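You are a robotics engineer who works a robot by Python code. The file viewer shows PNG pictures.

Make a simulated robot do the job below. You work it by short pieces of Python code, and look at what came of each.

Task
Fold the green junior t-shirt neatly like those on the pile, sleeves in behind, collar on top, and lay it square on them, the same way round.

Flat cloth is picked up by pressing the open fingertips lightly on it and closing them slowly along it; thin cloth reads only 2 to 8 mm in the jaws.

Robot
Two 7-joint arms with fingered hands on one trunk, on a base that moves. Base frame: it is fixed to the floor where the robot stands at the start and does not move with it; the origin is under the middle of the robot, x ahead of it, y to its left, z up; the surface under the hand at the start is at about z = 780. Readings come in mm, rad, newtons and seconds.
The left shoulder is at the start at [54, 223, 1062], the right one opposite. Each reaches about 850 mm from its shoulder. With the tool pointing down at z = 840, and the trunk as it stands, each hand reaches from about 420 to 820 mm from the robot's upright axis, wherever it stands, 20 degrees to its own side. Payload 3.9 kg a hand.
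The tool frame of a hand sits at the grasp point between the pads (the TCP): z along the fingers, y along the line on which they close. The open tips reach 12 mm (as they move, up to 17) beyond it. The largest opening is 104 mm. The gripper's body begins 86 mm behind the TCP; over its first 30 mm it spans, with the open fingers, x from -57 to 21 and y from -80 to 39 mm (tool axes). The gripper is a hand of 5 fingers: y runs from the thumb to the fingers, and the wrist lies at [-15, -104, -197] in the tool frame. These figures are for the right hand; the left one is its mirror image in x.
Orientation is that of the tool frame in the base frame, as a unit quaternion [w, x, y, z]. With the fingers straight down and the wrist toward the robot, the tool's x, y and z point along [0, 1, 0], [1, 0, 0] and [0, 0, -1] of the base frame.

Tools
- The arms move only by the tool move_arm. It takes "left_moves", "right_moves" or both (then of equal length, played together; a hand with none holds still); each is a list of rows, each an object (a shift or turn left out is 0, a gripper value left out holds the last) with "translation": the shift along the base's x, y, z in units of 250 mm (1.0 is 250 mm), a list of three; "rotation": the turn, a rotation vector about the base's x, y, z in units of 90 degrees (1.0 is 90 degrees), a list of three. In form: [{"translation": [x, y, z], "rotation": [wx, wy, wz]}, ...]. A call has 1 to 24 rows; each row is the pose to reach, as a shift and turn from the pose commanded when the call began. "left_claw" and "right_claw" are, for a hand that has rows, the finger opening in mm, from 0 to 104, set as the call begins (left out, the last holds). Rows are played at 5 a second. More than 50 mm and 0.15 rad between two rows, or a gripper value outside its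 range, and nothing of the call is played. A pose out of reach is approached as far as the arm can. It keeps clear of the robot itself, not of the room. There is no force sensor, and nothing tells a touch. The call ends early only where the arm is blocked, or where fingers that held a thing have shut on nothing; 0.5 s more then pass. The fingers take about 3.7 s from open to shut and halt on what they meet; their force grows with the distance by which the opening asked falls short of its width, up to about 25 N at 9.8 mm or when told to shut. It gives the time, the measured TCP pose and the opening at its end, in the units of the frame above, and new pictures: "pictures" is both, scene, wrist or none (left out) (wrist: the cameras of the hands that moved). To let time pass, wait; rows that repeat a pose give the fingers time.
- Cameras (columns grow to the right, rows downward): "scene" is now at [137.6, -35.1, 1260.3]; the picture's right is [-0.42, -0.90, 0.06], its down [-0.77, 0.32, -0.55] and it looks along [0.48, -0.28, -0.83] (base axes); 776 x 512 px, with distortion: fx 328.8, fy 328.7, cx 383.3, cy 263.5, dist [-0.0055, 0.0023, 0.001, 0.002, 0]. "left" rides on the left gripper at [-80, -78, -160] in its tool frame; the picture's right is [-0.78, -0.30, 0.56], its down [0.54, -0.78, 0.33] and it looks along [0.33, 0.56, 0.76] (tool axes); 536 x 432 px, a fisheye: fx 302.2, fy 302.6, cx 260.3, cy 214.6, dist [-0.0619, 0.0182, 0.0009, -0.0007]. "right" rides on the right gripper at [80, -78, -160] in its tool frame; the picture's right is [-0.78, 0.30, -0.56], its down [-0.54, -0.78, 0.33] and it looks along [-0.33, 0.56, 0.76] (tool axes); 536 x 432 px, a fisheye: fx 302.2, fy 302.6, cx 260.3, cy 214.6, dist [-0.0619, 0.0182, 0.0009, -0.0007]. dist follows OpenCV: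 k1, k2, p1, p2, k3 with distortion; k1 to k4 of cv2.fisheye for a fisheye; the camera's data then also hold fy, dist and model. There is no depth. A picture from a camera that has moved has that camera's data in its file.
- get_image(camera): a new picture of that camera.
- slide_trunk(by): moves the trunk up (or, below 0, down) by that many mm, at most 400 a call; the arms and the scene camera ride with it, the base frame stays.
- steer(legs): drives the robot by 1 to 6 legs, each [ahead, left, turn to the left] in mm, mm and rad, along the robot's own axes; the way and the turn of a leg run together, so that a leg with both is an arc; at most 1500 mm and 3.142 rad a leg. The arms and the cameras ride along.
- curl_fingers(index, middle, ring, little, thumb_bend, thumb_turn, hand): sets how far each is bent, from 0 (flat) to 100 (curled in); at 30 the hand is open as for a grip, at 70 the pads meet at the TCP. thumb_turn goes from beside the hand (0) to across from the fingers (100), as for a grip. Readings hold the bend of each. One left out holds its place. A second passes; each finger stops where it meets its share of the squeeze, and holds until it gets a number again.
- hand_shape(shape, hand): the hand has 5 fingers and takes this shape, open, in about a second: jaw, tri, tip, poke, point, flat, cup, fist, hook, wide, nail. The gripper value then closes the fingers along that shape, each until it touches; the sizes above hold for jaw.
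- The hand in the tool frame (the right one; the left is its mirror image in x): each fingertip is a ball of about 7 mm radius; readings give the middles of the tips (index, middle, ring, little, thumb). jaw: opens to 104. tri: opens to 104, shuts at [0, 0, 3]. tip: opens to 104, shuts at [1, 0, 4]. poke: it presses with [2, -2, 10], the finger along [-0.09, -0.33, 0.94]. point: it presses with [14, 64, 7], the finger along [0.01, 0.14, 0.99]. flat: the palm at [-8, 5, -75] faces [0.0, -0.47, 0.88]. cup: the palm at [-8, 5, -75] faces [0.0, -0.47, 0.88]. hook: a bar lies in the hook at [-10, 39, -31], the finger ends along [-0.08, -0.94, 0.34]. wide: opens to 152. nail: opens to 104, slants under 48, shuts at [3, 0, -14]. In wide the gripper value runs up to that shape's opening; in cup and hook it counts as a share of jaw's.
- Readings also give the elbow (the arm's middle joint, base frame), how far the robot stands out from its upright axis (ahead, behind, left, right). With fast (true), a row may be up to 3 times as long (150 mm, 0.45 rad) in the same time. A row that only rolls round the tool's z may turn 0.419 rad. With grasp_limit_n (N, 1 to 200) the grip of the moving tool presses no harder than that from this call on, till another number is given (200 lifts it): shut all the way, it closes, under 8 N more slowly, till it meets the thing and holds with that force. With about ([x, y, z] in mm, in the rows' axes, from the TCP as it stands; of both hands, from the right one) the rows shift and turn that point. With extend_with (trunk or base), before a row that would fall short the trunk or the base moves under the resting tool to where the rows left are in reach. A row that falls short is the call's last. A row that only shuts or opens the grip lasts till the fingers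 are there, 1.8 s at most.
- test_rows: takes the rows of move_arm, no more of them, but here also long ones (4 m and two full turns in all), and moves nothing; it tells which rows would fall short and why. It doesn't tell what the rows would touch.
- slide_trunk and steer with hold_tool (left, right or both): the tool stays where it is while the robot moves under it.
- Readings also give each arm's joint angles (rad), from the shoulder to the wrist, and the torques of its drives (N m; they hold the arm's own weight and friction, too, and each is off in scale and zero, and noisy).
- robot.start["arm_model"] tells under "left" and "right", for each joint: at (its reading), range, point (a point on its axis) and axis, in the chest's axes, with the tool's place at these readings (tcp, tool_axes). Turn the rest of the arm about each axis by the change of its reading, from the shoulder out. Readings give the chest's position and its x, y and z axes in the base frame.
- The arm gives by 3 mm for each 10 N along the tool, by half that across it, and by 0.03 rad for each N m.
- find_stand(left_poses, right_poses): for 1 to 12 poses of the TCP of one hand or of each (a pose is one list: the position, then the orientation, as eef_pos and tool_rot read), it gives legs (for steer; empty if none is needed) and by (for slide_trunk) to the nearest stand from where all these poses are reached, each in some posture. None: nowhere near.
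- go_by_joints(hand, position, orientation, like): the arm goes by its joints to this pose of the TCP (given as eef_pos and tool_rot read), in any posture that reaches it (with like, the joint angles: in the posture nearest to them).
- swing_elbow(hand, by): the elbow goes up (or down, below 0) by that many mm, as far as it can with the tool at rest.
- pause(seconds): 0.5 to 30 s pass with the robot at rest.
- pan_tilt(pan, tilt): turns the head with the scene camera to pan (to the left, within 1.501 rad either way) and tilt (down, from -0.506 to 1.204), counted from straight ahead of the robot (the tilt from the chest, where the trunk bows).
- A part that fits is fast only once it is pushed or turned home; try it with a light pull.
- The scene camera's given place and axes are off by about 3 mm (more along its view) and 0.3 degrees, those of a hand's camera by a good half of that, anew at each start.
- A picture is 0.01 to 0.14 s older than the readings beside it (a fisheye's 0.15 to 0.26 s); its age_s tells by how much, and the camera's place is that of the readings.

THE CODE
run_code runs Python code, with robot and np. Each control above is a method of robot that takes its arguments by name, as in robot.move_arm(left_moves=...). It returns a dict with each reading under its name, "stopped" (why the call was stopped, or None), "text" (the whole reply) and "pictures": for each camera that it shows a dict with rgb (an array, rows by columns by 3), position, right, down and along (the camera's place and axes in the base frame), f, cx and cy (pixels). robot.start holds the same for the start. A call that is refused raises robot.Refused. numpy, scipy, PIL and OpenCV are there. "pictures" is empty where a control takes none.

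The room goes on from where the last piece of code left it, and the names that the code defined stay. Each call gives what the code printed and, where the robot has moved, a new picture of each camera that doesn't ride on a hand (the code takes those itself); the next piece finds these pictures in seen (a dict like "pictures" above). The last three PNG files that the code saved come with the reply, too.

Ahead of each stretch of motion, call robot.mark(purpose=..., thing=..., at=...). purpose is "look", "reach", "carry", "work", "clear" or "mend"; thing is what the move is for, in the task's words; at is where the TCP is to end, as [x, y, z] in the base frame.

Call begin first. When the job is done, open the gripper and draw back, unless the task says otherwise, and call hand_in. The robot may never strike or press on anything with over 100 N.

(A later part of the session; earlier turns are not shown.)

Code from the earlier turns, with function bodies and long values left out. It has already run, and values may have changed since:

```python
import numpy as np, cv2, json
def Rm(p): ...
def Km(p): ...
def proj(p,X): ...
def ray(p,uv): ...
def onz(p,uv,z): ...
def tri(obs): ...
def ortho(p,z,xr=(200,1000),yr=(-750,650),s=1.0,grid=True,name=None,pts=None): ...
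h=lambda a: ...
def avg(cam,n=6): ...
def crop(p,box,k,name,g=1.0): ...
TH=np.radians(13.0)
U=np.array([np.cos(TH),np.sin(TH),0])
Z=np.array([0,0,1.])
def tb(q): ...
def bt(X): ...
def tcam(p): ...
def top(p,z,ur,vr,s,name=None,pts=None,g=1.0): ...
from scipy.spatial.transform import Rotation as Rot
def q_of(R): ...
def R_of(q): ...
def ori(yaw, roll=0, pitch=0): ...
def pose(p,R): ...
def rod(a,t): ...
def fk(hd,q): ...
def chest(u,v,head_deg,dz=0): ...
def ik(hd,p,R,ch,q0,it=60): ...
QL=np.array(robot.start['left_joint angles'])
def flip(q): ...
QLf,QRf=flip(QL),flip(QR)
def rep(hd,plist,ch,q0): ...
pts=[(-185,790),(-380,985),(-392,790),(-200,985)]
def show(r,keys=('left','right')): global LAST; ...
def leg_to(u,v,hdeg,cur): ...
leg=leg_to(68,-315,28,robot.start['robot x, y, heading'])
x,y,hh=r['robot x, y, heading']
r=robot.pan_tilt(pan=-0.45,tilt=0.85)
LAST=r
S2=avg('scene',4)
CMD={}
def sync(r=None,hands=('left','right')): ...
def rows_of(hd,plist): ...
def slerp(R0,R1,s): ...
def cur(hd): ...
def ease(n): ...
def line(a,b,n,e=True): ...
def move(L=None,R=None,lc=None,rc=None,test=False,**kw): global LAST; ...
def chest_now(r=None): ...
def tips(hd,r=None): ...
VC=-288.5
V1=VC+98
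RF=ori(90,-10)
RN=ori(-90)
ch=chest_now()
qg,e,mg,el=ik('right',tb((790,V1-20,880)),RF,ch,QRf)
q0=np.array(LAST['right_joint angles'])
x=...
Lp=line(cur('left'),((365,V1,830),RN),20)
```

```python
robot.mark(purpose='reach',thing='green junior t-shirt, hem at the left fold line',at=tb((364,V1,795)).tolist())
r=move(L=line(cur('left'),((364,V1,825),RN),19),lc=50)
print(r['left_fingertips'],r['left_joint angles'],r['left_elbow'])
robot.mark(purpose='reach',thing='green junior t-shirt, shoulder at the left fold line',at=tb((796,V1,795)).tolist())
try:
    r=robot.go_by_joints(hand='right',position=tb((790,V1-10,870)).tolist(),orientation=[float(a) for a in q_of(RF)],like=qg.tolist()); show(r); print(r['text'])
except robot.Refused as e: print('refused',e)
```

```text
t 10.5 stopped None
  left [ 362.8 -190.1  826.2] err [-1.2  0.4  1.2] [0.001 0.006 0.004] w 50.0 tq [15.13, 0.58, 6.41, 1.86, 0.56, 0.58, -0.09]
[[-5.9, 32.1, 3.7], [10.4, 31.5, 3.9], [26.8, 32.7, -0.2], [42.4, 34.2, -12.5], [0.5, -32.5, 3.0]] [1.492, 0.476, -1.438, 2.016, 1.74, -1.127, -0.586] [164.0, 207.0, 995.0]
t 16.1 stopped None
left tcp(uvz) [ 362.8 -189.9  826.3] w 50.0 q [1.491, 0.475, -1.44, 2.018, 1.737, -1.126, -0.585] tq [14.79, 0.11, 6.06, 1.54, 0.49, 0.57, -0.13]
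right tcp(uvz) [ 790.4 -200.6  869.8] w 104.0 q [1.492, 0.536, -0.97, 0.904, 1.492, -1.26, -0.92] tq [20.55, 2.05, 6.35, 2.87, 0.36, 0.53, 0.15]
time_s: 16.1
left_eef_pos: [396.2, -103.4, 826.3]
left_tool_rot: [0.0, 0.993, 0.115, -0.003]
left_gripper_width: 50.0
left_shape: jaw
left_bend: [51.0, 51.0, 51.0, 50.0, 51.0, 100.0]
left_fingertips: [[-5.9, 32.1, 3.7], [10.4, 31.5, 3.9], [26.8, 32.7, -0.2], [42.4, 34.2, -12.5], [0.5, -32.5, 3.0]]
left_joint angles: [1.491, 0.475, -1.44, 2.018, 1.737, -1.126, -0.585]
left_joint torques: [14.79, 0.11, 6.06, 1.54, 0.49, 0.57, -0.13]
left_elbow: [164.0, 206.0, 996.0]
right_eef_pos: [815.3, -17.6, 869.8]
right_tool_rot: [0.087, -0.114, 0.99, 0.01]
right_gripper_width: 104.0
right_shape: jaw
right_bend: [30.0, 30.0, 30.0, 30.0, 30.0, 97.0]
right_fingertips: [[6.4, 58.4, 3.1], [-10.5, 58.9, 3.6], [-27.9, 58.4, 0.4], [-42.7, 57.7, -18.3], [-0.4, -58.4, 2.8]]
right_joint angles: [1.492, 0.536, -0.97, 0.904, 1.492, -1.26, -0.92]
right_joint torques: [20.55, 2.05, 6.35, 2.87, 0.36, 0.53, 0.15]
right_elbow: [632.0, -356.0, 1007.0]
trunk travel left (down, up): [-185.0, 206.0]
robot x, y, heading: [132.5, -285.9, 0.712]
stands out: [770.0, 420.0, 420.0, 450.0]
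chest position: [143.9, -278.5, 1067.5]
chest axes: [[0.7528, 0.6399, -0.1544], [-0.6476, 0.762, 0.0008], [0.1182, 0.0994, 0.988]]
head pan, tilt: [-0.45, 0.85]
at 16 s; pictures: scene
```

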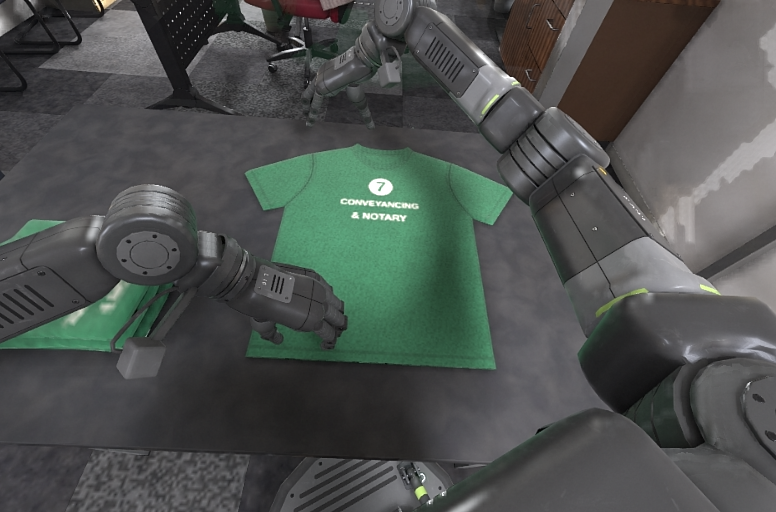

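```python
sync(hands=('right',))
UN,UF=364,796
r=move(L=line(cur('left'),((UN,V1,798),RN),11),R=line(cur('right'),((UF,V1,799),RF),11),rc=50)
print(tips('left').round(1),tips('right').round(1),r['right_fingertips'])
L2=avg('left',3);R2=avg('right',3)
crop(L2,(0,0,536,432),2,'l.png',1.3);crop(R2,(0,0,536,432),2,'r.png',1.3)
```

```text
t 18.5 stopped None
  left [ 363.2 -189.9  799.3] err [-0.8  0.6  1.3] [0.001 0.006 0.004] w 50.0 tq [14.5, -0.25, 6.06, 1.89, 0.46, 0.61, -0.13]
  right [ 795.9 -190.   799. ] err [-0.1  0.5  0. ] [ 0.001  0.001 -0.006] w 49.2 tq [20.74, 1.81, 5.85, 3.43, 0.41, 0.66, 0.14]
[[ 357.4 -222.   795.6]
 [ 373.7 -221.3  795.3]
 [ 390.1 -222.5  799.3]
 [ 405.8 -223.9  811.5]
 [ 363.6 -157.4  796.3]] [[ 790.2 -157.3  794.9]
 [ 807.3 -158.3  796.6]
 [ 822.4 -157.6  803.9]
 [ 835.2 -154.9  818.1]
 [ 796.1 -222.8  796. ]] [[6.5, 32.7, 3.1], [-10.7, 31.8, 4.3], [-26.8, 32.5, -0.3], [-41.8, 35.3, -12.0], [0.1, -32.8, 3.0]]
at 19 s; pictures: scene, l.png, r.png
```

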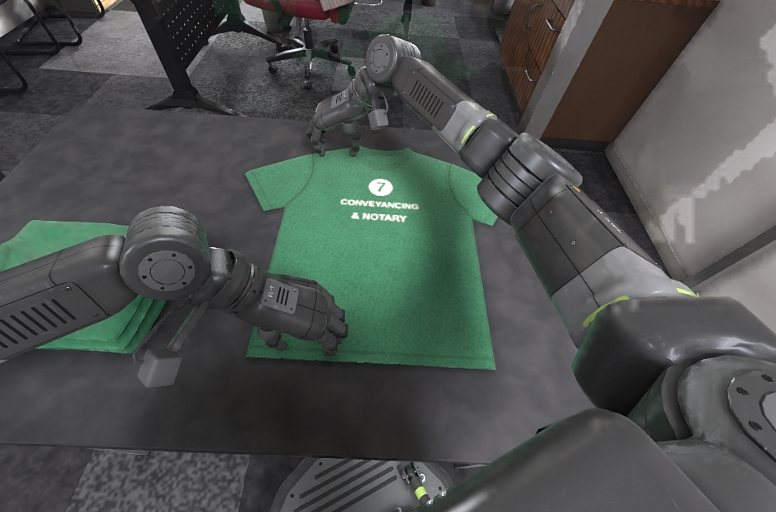

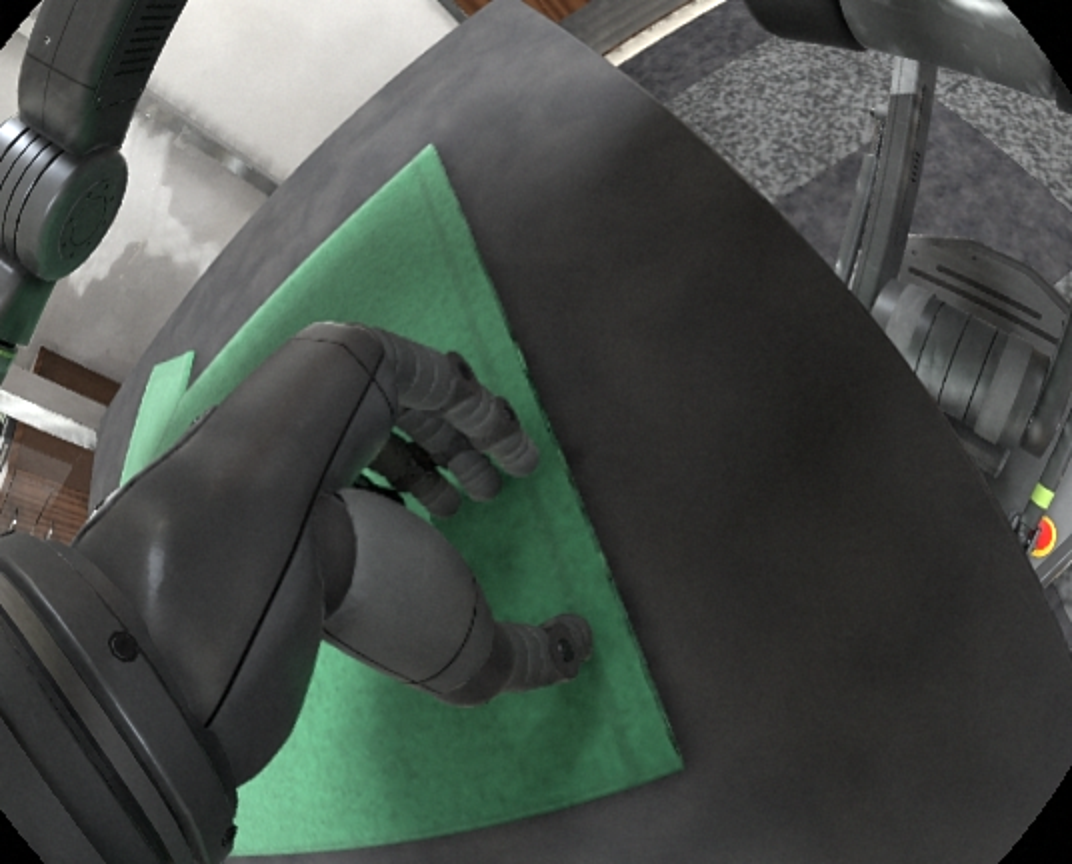

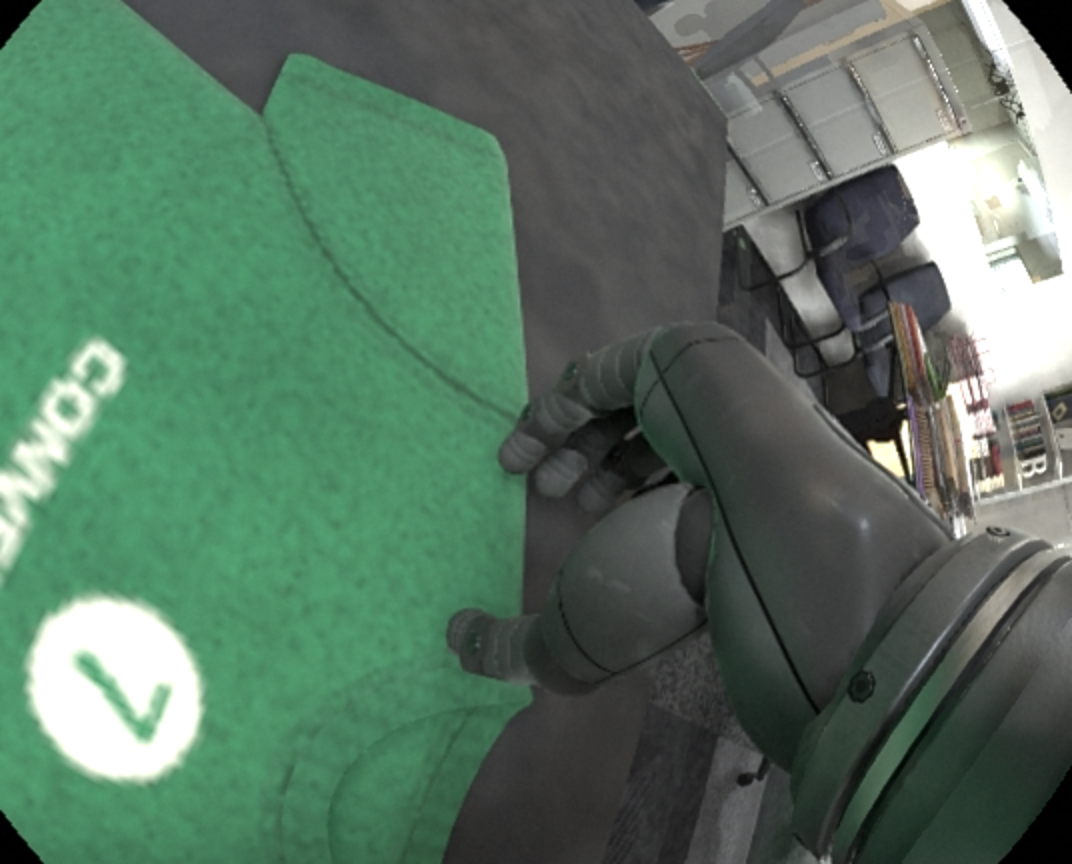

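```python
for n,p,uv,ref in (('hemL',L2,(683,768),(344.5,-106)),('hemR',L2,(432,144),(345,-472.5)),('logo',R2,(114,689),(710,-288)),('pit',R2,(262,113),(640,-105.5)),('neck',R2,(532,703),(846,-230))):
    print(n,[ (z,bt(onz(p,h(uv),z))[0,:2].round(1).tolist()) for z in (774,778,782,786)],ref)
top(R2,780,(620,880),(-380,0),3,'a.png',pts=tips('right'))
top(L2,780,(300,480),(-490,-70),3,'b.png',pts=tips('left'))
crop(R2,(120,290,300,432),7,'c.png',1.5)
```

```text
hemL [(774, [353.2, -104.0]), (778, [351.7, -104.2]), (782, [350.2, -104.4]), (786, [348.7, -104.6])] (344.5, -106)
hemR [(774, [351.7, -488.3]), (778, [350.3, -480.2]), (782, [348.8, -472.1]), (786, [347.3, -464.0])] (345, -472.5)
logo [(774, [711.9, -286.9]), (778, [711.4, -286.4]), (782, [710.9, -286.0]), (786, [710.4, -285.5])] (710, -288)
pit [(774, [640.0, -97.1]), (778, [641.2, -101.1]), (782, [642.4, -105.1]), (786, [643.6, -109.1])] (640, -105.5)
neck [(774, [852.7, -229.6]), (778, [848.9, -230.5]), (782, [845.1, -231.4]), (786, [841.2, -232.3])] (846, -230)
at 19 s; pictures: a.png, b.png, c.png
```

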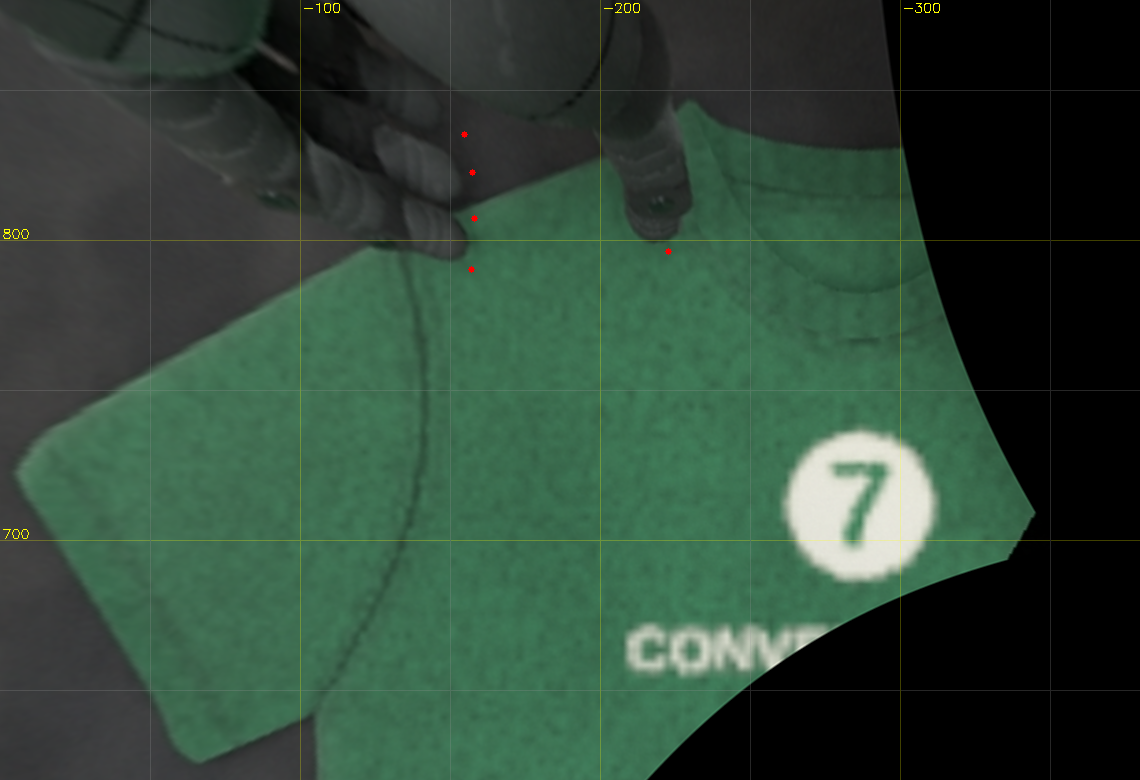

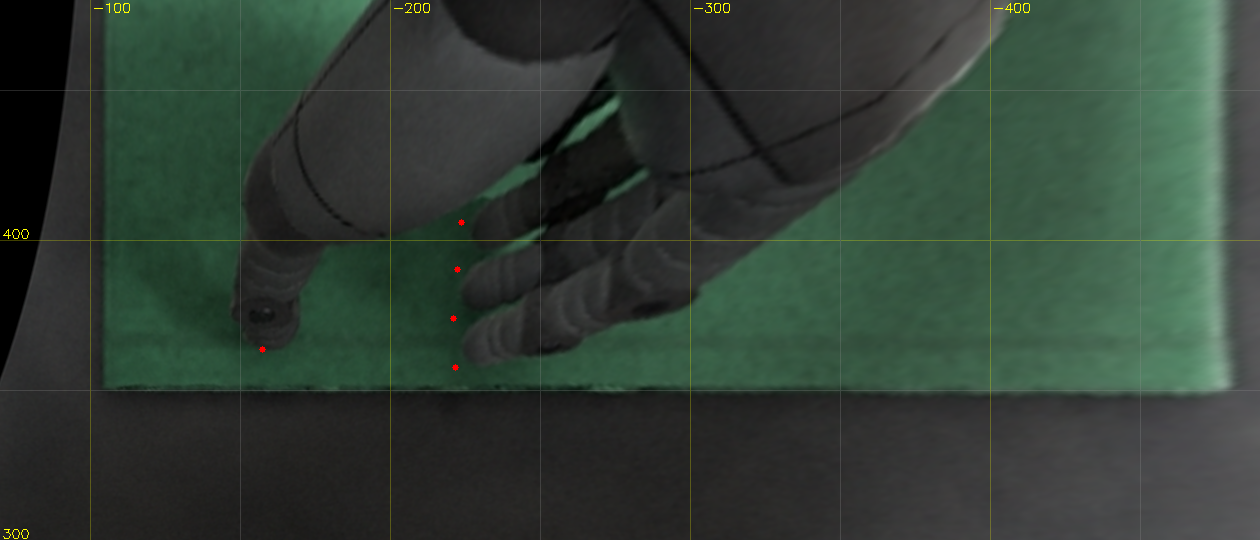

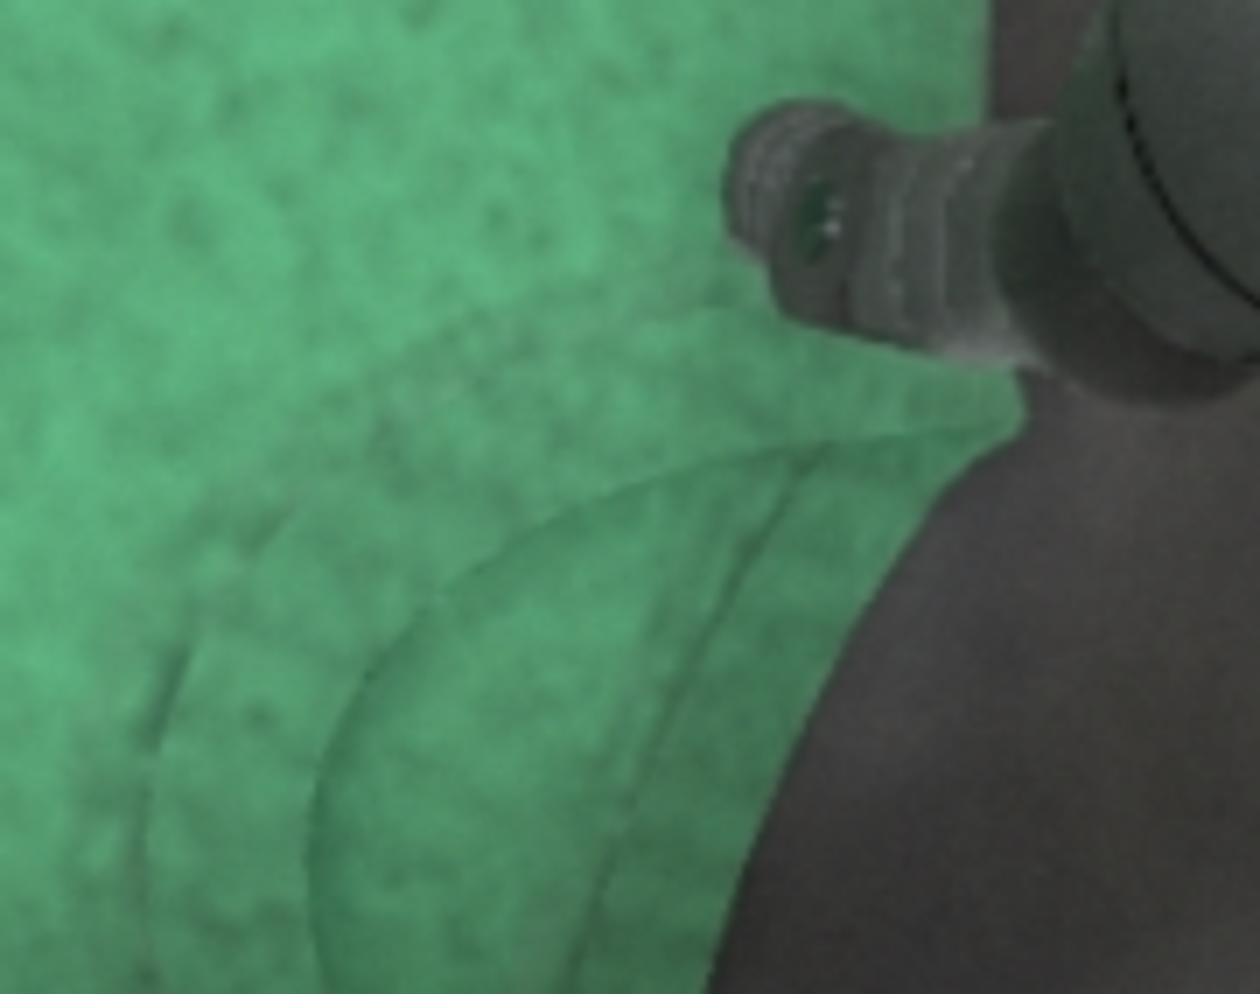

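```python
UN,UF=367,792
r=move(L=line(cur('left'),((UN,V1,788.5),RN),4),R=line(cur('right'),((UF,V1,789.5),RF),4))
print(tips('left').round(1),tips('right').round(1),r['left_fingertips'],r['right_fingertips'])
def hands(n=2,g=1.3):
    global LI,RI
    LI=avg('left',n);RI=avg('right',n)
    crop(LI,(0,0,536,432),2,'l.png',g);crop(RI,(0,0,536,432),2,'r.png',g)
hands()
```

```text
t 19.8 stopped None
  left [ 364.8 -190.4  793.6] err [-2.2  0.1  5.1] [-0.004  0.004  0.004] w 50.3 tq [13.04, 0.43, 3.61, 0.03, -0.44, 0.04, -0.33]
  right [ 791.5 -189.7  792.4] err [-0.5  0.8  2.9] [ 0.003  0.001 -0.005] w 49.2 tq [18.19, 1.3, 4.66, 2.11, 0.29, 0.08, 0.04]
[[ 359.  -222.6  790. ]
 [ 375.3 -221.9  789.8]
 [ 391.7 -223.   793.8]
 [ 407.4 -224.4  806. ]
 [ 363.7 -157.3  790.6]] [[ 785.8 -157.   788.3]
 [ 803.  -158.   790.1]
 [ 818.  -157.4  797.4]
 [ 830.8 -154.7  811.5]
 [ 792.6 -222.1  789.8]] [[-5.9, 32.1, 3.7], [10.4, 31.5, 3.9], [26.8, 32.7, -0.2], [42.4, 34.2, -12.5], [-1.0, -33.2, 2.9]] [[6.5, 32.7, 3.1], [-10.7, 31.8, 4.3], [-26.8, 32.5, -0.3], [-41.8, 35.3, -12.0], [-0.8, -32.4, 2.7]]
at 20 s; pictures: scene, l.png, r.png
```

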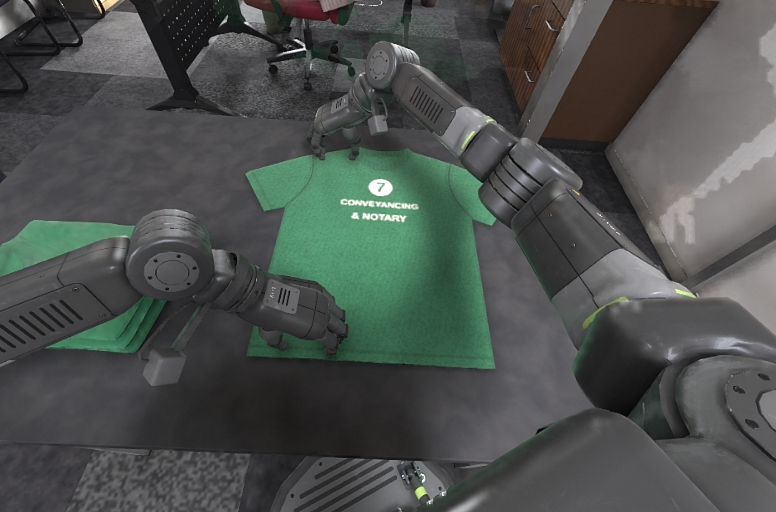

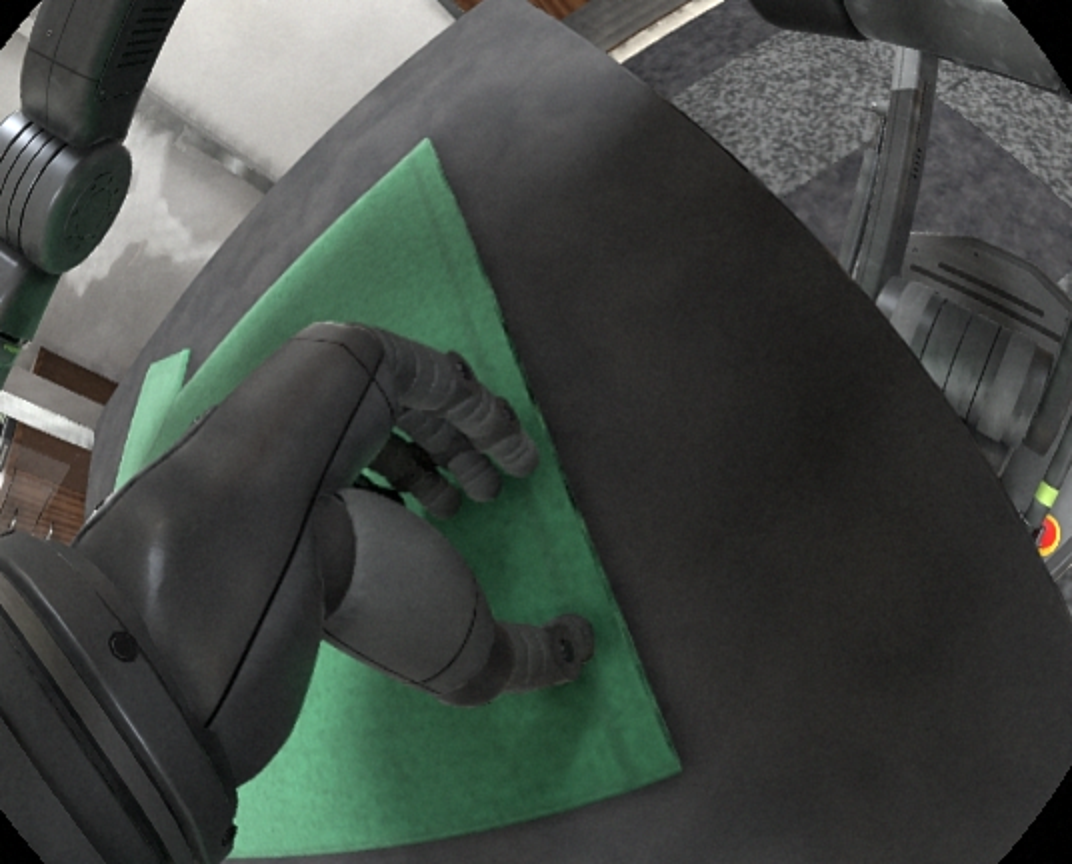

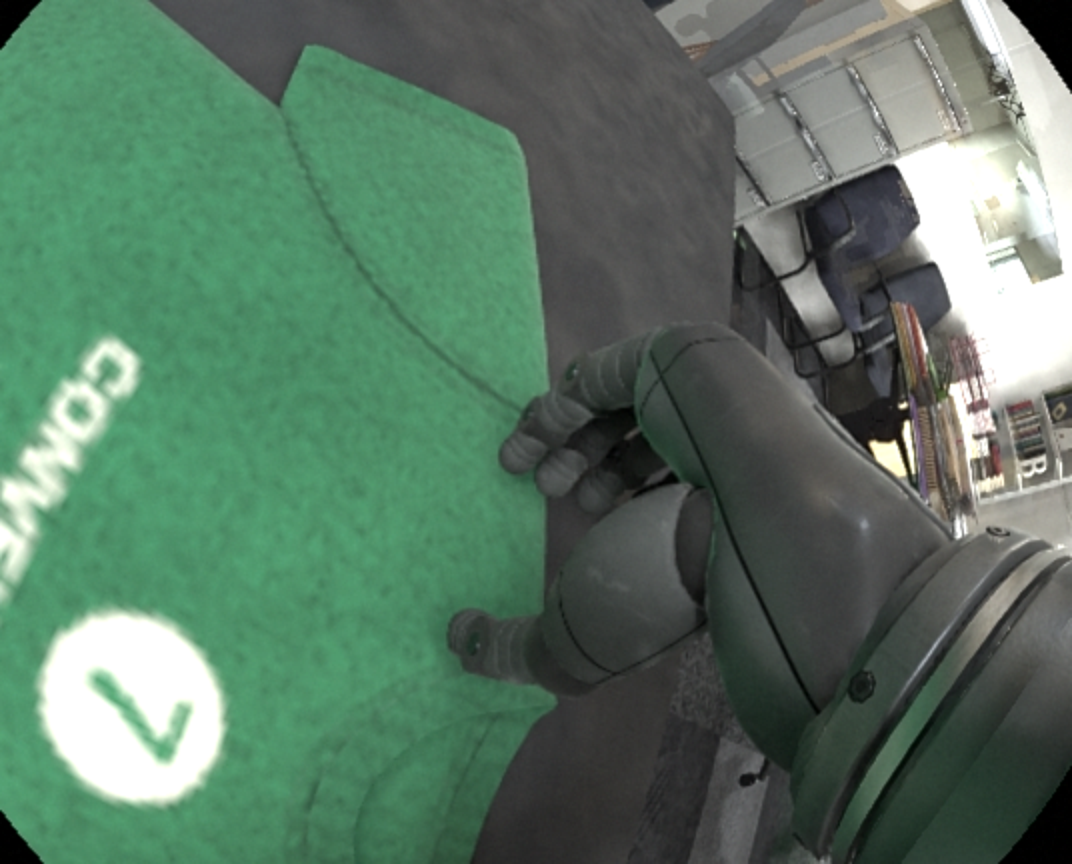

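```python
robot.mark(purpose='work',thing='green junior t-shirt: pinch the left fold line',at=tb((UN,V1,790)).tolist())
r=move(L=[cur('left')],R=[cur('right')],lc=0,rc=0)
print(tips('left').round(1),tips('right').round(1),r['left_fingertips'],r['right_fingertips'],r['left_bend'],r['right_bend'])
hands()
```

```text
t 22.9 stopped None
  left [ 366.2 -190.5  793.8] err [-0.8  0.   5.3] [-0.004  0.002  0.004] w 0.0 tq [11.75, 0.27, 3.32, 1.18, -0.05, -0.2, -0.21]
  right [ 791.8 -190.5  792.8] err [-0.2 -0.   3.3] [ 0.001 -0.001 -0.006] w 0.0 tq [17.09, 1.94, 4.34, 2.63, 0.26, 0.12, 0.16]
[[ 360.7 -195.9  789.9]
 [ 379.5 -194.4  790.6]
 [ 394.3 -191.1  793.2]
 [ 409.4 -191.9  806.3]
 [ 366.6 -179.4  791.7]] [[ 787.7 -186.5  788.1]
 [ 799.8 -185.8  787.6]
 [ 819.  -191.1  796.6]
 [ 831.9 -187.9  811.5]
 [ 792.1 -202.   788.4]] [[-5.6, 5.4, 3.9], [13.3, 4.0, 3.2], [28.1, 0.7, 0.5], [43.1, 1.6, -12.6], [0.4, -11.1, 2.1]] [[4.9, 4.0, 3.9], [-6.9, 4.7, 6.5], [-27.4, -0.4, 1.0], [-42.7, 2.8, -11.4], [0.5, -11.5, 4.4]] [70.0, 71.0, 72.0, 72.0, 68.0, 100.0] [70.0, 70.0, 71.0, 72.0, 70.0, 100.0]
at 23 s; pictures: scene, l.png, r.png
```

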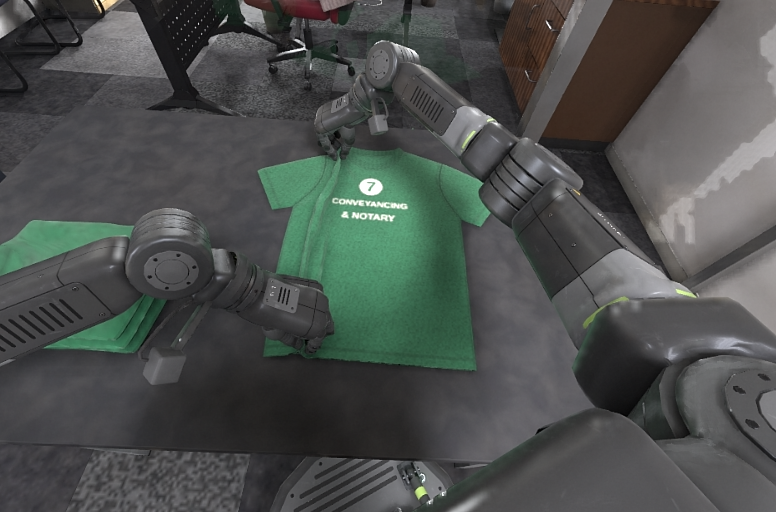

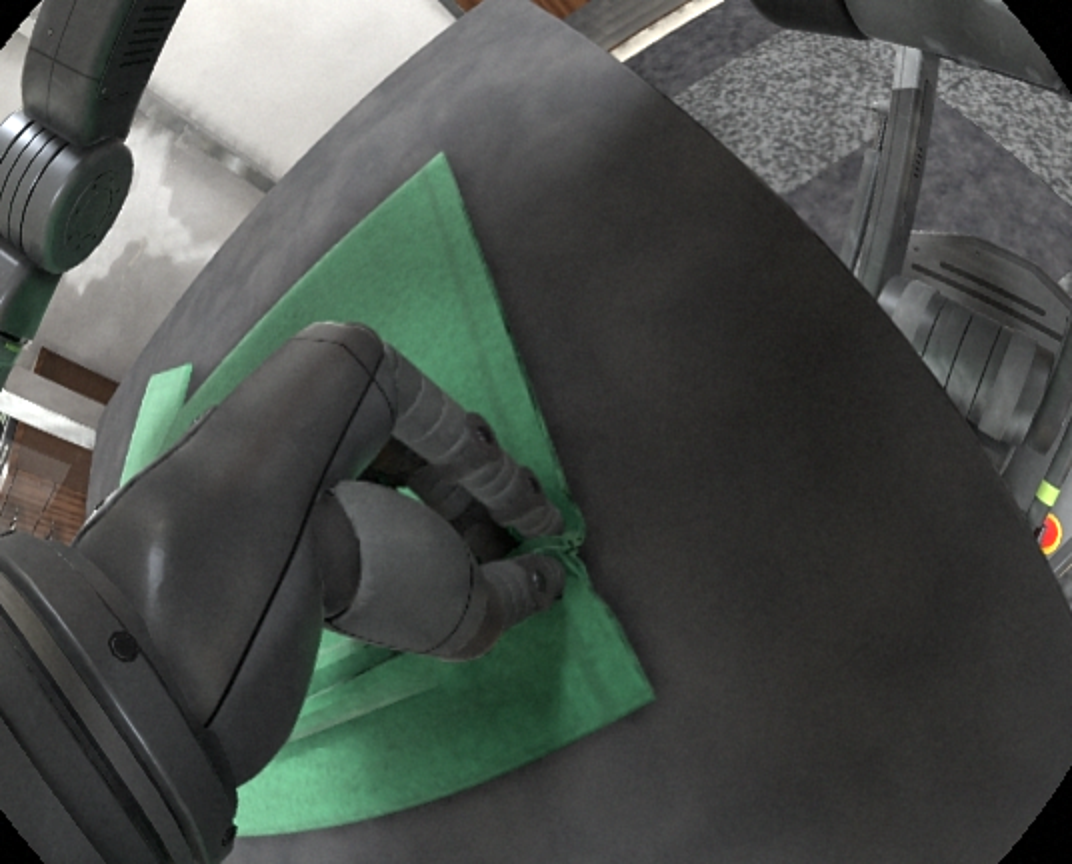

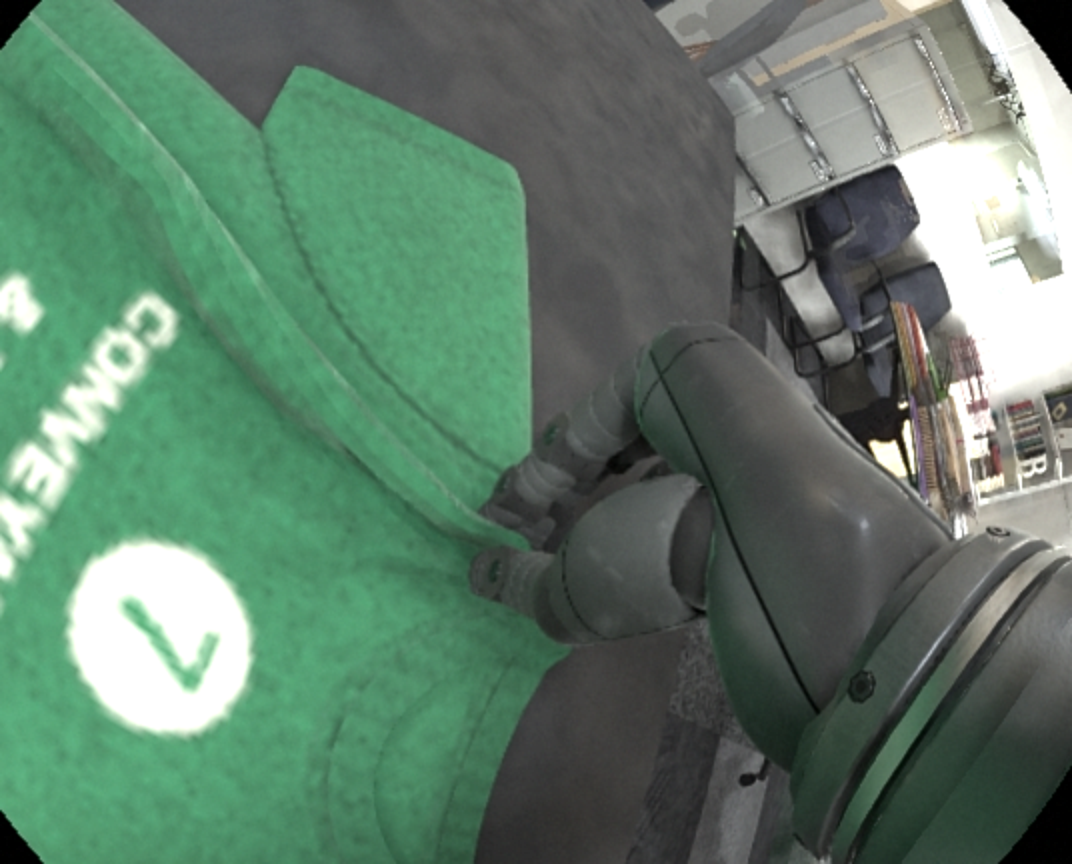

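```python
crop(LI,(220,220,340,340),8,'c.png',1.6)
ZT=793.0  # TCP height with the tips on the cloth
robot.mark(purpose='work',thing='green junior t-shirt: lift the left fold line so the sleeve hangs',at=tb((UN,V1-180,ZT+190)).tolist())
path=[(0,4),(-4,14),(-12,27),(-23,42),(-35,57),(-45,68)]
r=move(L=[((UN-1,V1+dv,ZT+hh),RN) for dv,hh in path],R=[((UF+1,V1+dv,ZT+hh),RF) for dv,hh in path])
hands()
```

```text
t 24.9 stopped None
  left [ 364.7 -234.9  862.4] err [-1.3  0.6  1.4] [0.001 0.006 0.004] w 0.0 tq [14.62, 0.55, 6.58, 0.73, 0.44, 0.64, -0.14]
  right [ 792.9 -235.9  861.5] err [-0.1 -0.4  0.5] [ 0.001  0.001 -0.006] w 0.0 tq [20.34, 1.78, 6.63, 2.35, 0.38, 0.54, 0.04]
at 25 s; pictures: scene, c.png, l.png, r.png
```

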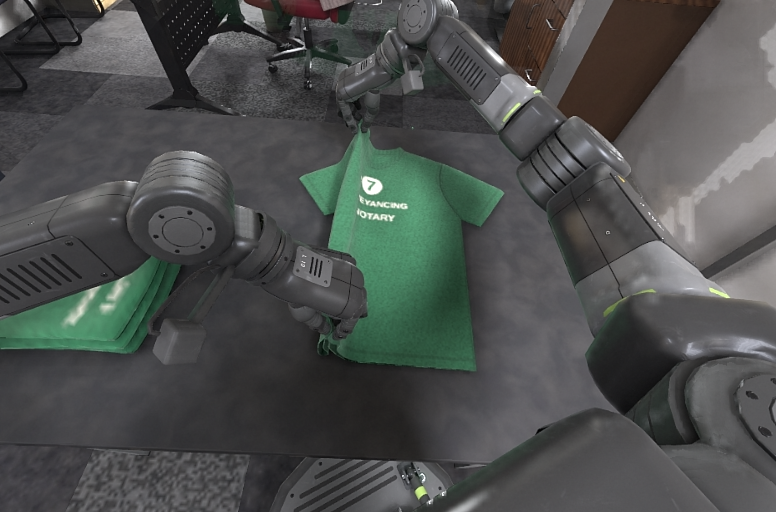

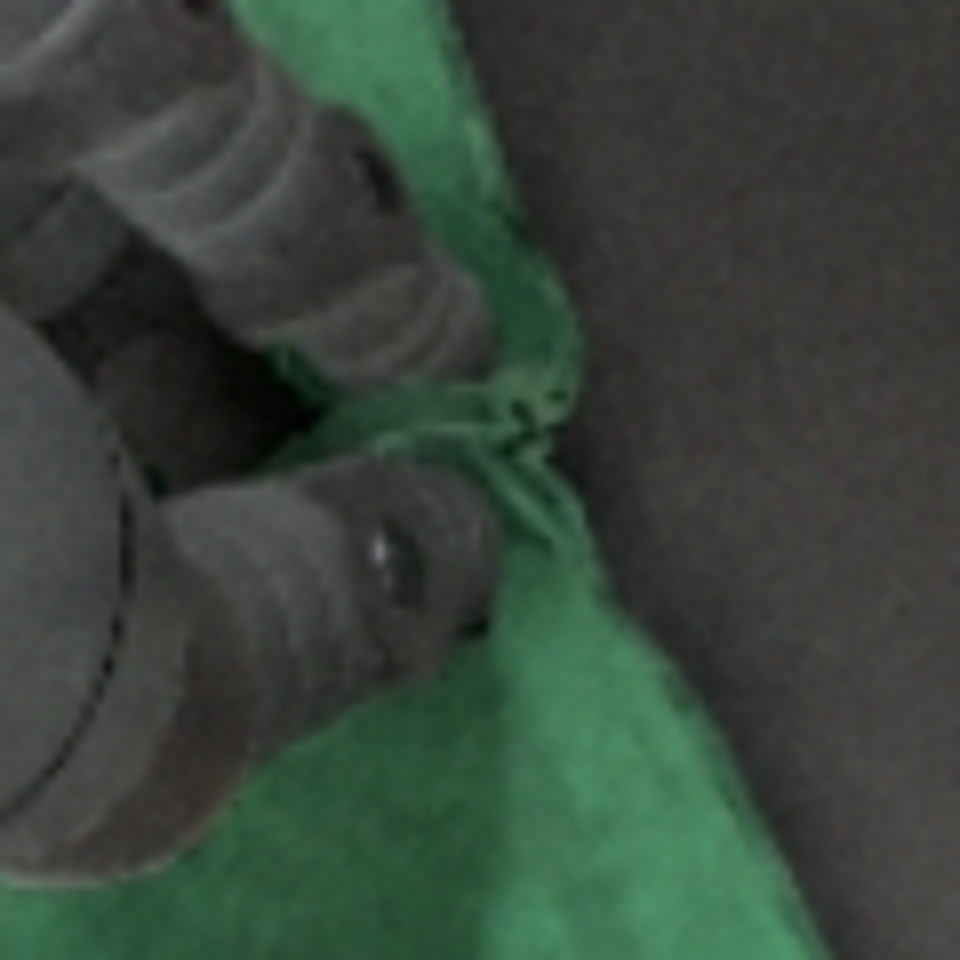

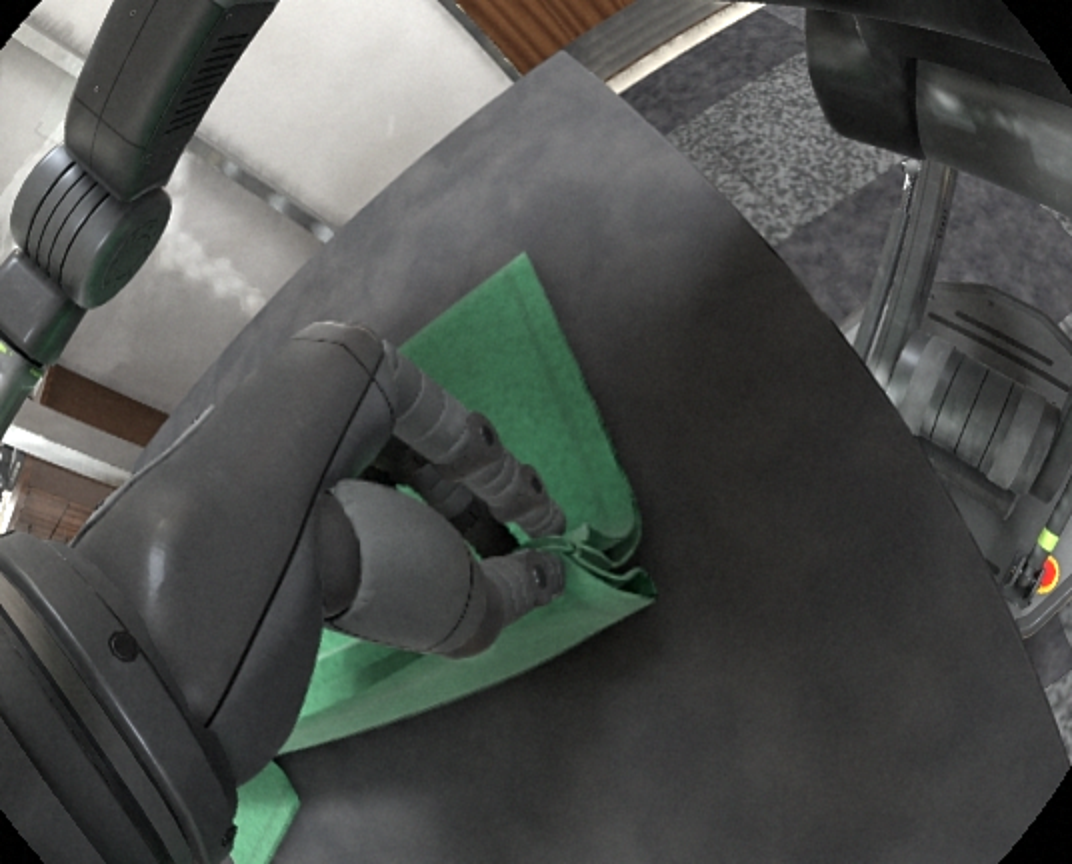

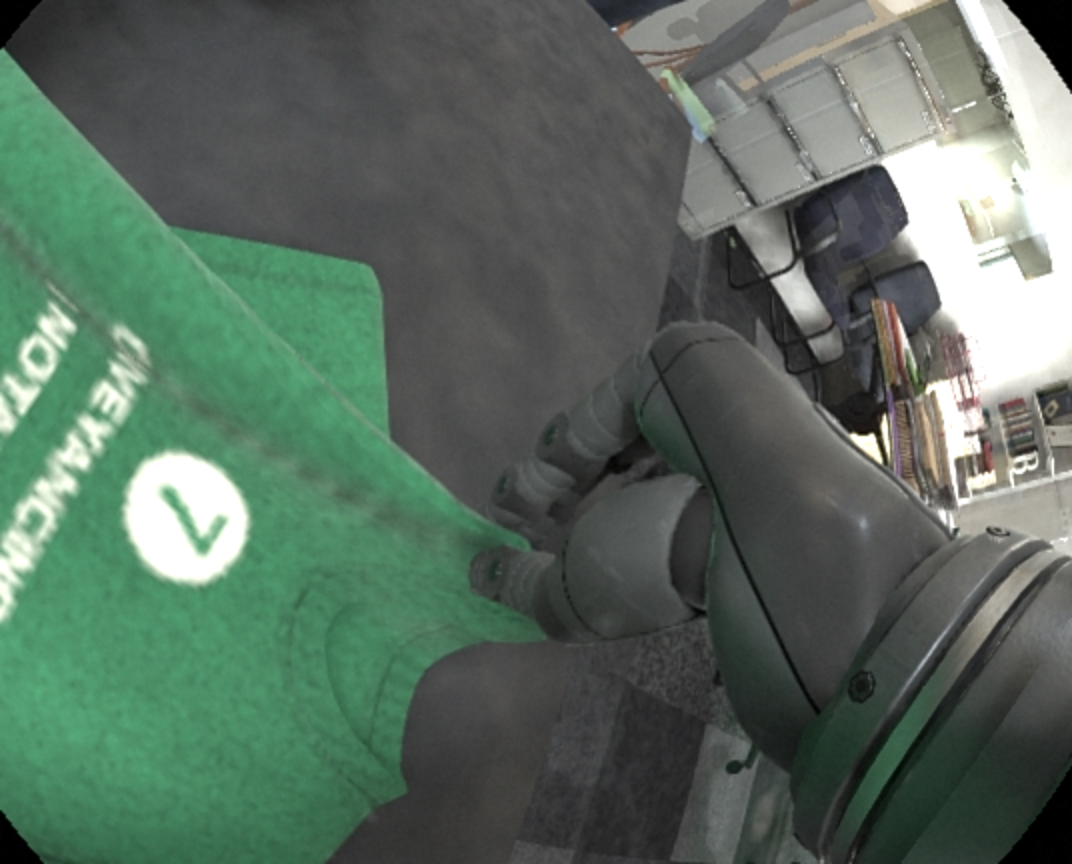

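```python
LI=avg('left',6); SI=avg('scene',6)
crop(LI,(240,230,350,320),10,'c.png',1.7)
crop(SI,(280,100,440,380),4,'d.png',1.4)
```

```text
at 25 s; pictures: c.png, d.png
```

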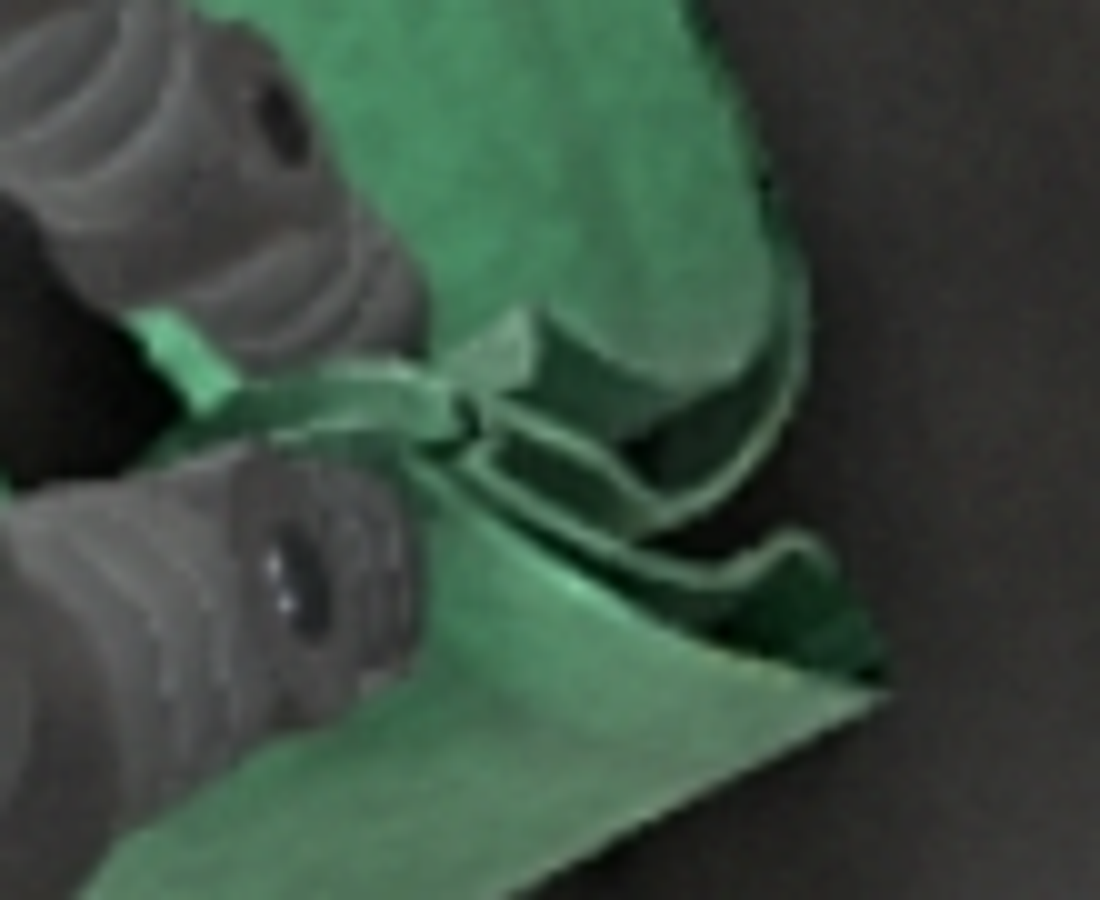

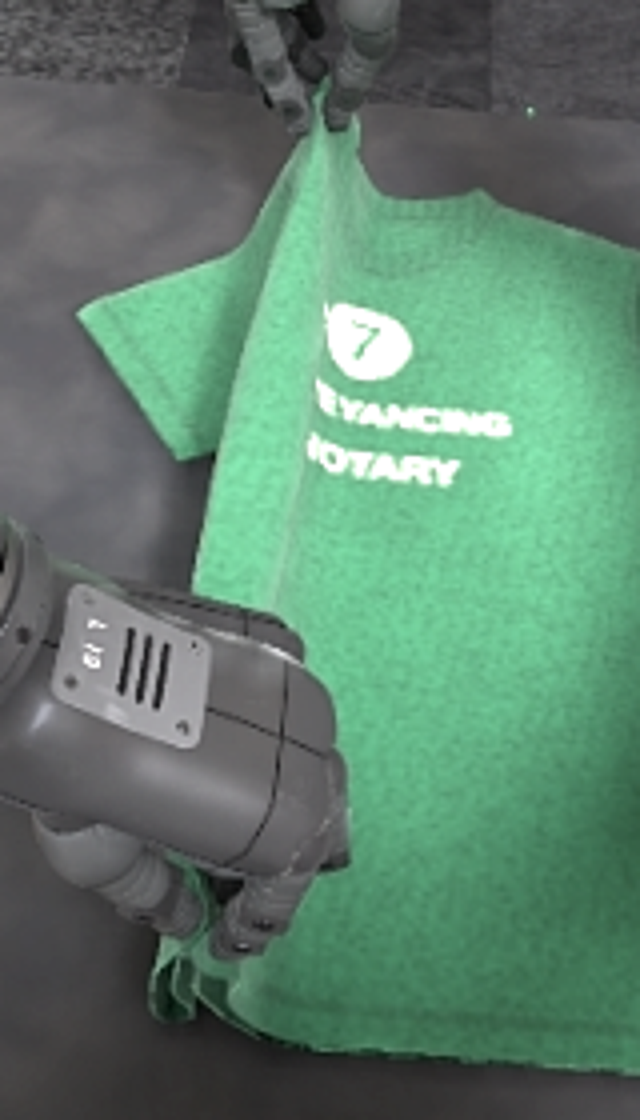

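```python
def lean(R,deg): return rod(U,np.radians(deg))@R
ch=chest_now()
for ph in (15,25):
  for roll in (10,18):
    print(ph,roll,rep('right',[((UF+2,V1+dv,ZT+hh),lean(ori(90,-roll),-ph*s)) for dv,hh,s in ((-180,190,0),(-90,100,0.7),(0,10,1),(25,5,1))],ch,LAST['right_joint angles']))
  print(ph,rep('left',[((UN-2,V1+dv,ZT+hh),lean(RN,-ph*s)) for dv,hh,s in ((-180,190,0),(-90,100,0.7),(0,10,1),(25,5,1))],ch,LAST['left_joint angles']))
Lp=line(cur('left'),((UN-2,V1-180,ZT+195),RN),12);Rp=line(cur('right'),((UF+2,V1-180,ZT+195),RF),12)
t=move(L=Lp,R=Rp,test=True)
if 'every row' in t['text']:
    r=move(L=Lp,R=Rp); hands()
```

```text
15 10 [0, 0, 0, 0] j6:0.52 j6:0.63 j4:0.57 j4:0.39 q=[1.5, 0.2, -1.1, 0.4, 1.3, -1.3, -1.0] el=[521.0, -382.0, 1016.0]
15 18 [0, 0, 0, 0] j6:0.63 j6:0.73 j6:0.83 j4:0.73 q=[1.5, 0.3, -1.1, 0.8, 1.3, -1.2, -0.9] el=[529.0, -427.0, 997.0]
15 [0, 0, 0, 0] j2:0.32 j4:0.52 j4:0.56 j4:0.59 q=[1.1, 0.6, -1.1, 1.9, 1.8, -1.2, -0.9] el=[142.0, 162.0, 897.0]
25 10 [0, 0, 0, 16] j6:0.52 j6:0.58 j4:0.24 j4:0.32 q=[1.6, 0.1, -1.1, 0.4, 1.2, -1.3, -1.0] el=[513.0, -356.0, 1025.0]
25 18 [0, 0, 0, 0] j6:0.63 j6:0.67 j4:0.67 j4:0.52 q=[1.6, 0.2, -1.2, 0.6, 1.2, -1.3, -0.9] el=[521.0, -380.0, 1015.0]
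25 [0, 0, 0, 0] j2:0.32 j4:0.51 j4:0.61 j4:0.64 q=[0.9, 0.6, -0.9, 1.9, 1.9, -1.3, -1.1] el=[118.0, 147.0, 861.0]
every row is in reach
left fingertips at the last pose, as now bent (base frame): [[433.0, -285.0, 984.0], [450.0, -280.0, 985.0], [465.0, -273.0, 989.0], [480.0, -271.0, 1002.0], [436.0, -269.0, 986.0]]
right fingertips at the last pose, as now bent (base frame): [[852.0, -179.0, 983.0], [863.0, -177.0, 983.0], [883.0, -176.0, 992.0], [894.0, -172.0, 1007.0], [860.0, -193.0, 984.0]]
t 28.2 stopped None
  left [ 364.2 -370.1  989.4] err [-0.8  0.4  1.4] [0.001 0.006 0.004] w 0.0 tq [14.14, 1.88, 7.01, -0.84, 0.3, 0.67, -0.07]
  right [ 794.3 -370.6  987.9] err [ 0.3 -0.1 -0.1] [ 0.001  0.001 -0.004] w 0.0 tq [17.94, 0.93, 5.99, 2.02, 0.36, 0.66, 0.08]
at 29 s; pictures: scene, l.png, r.png
```

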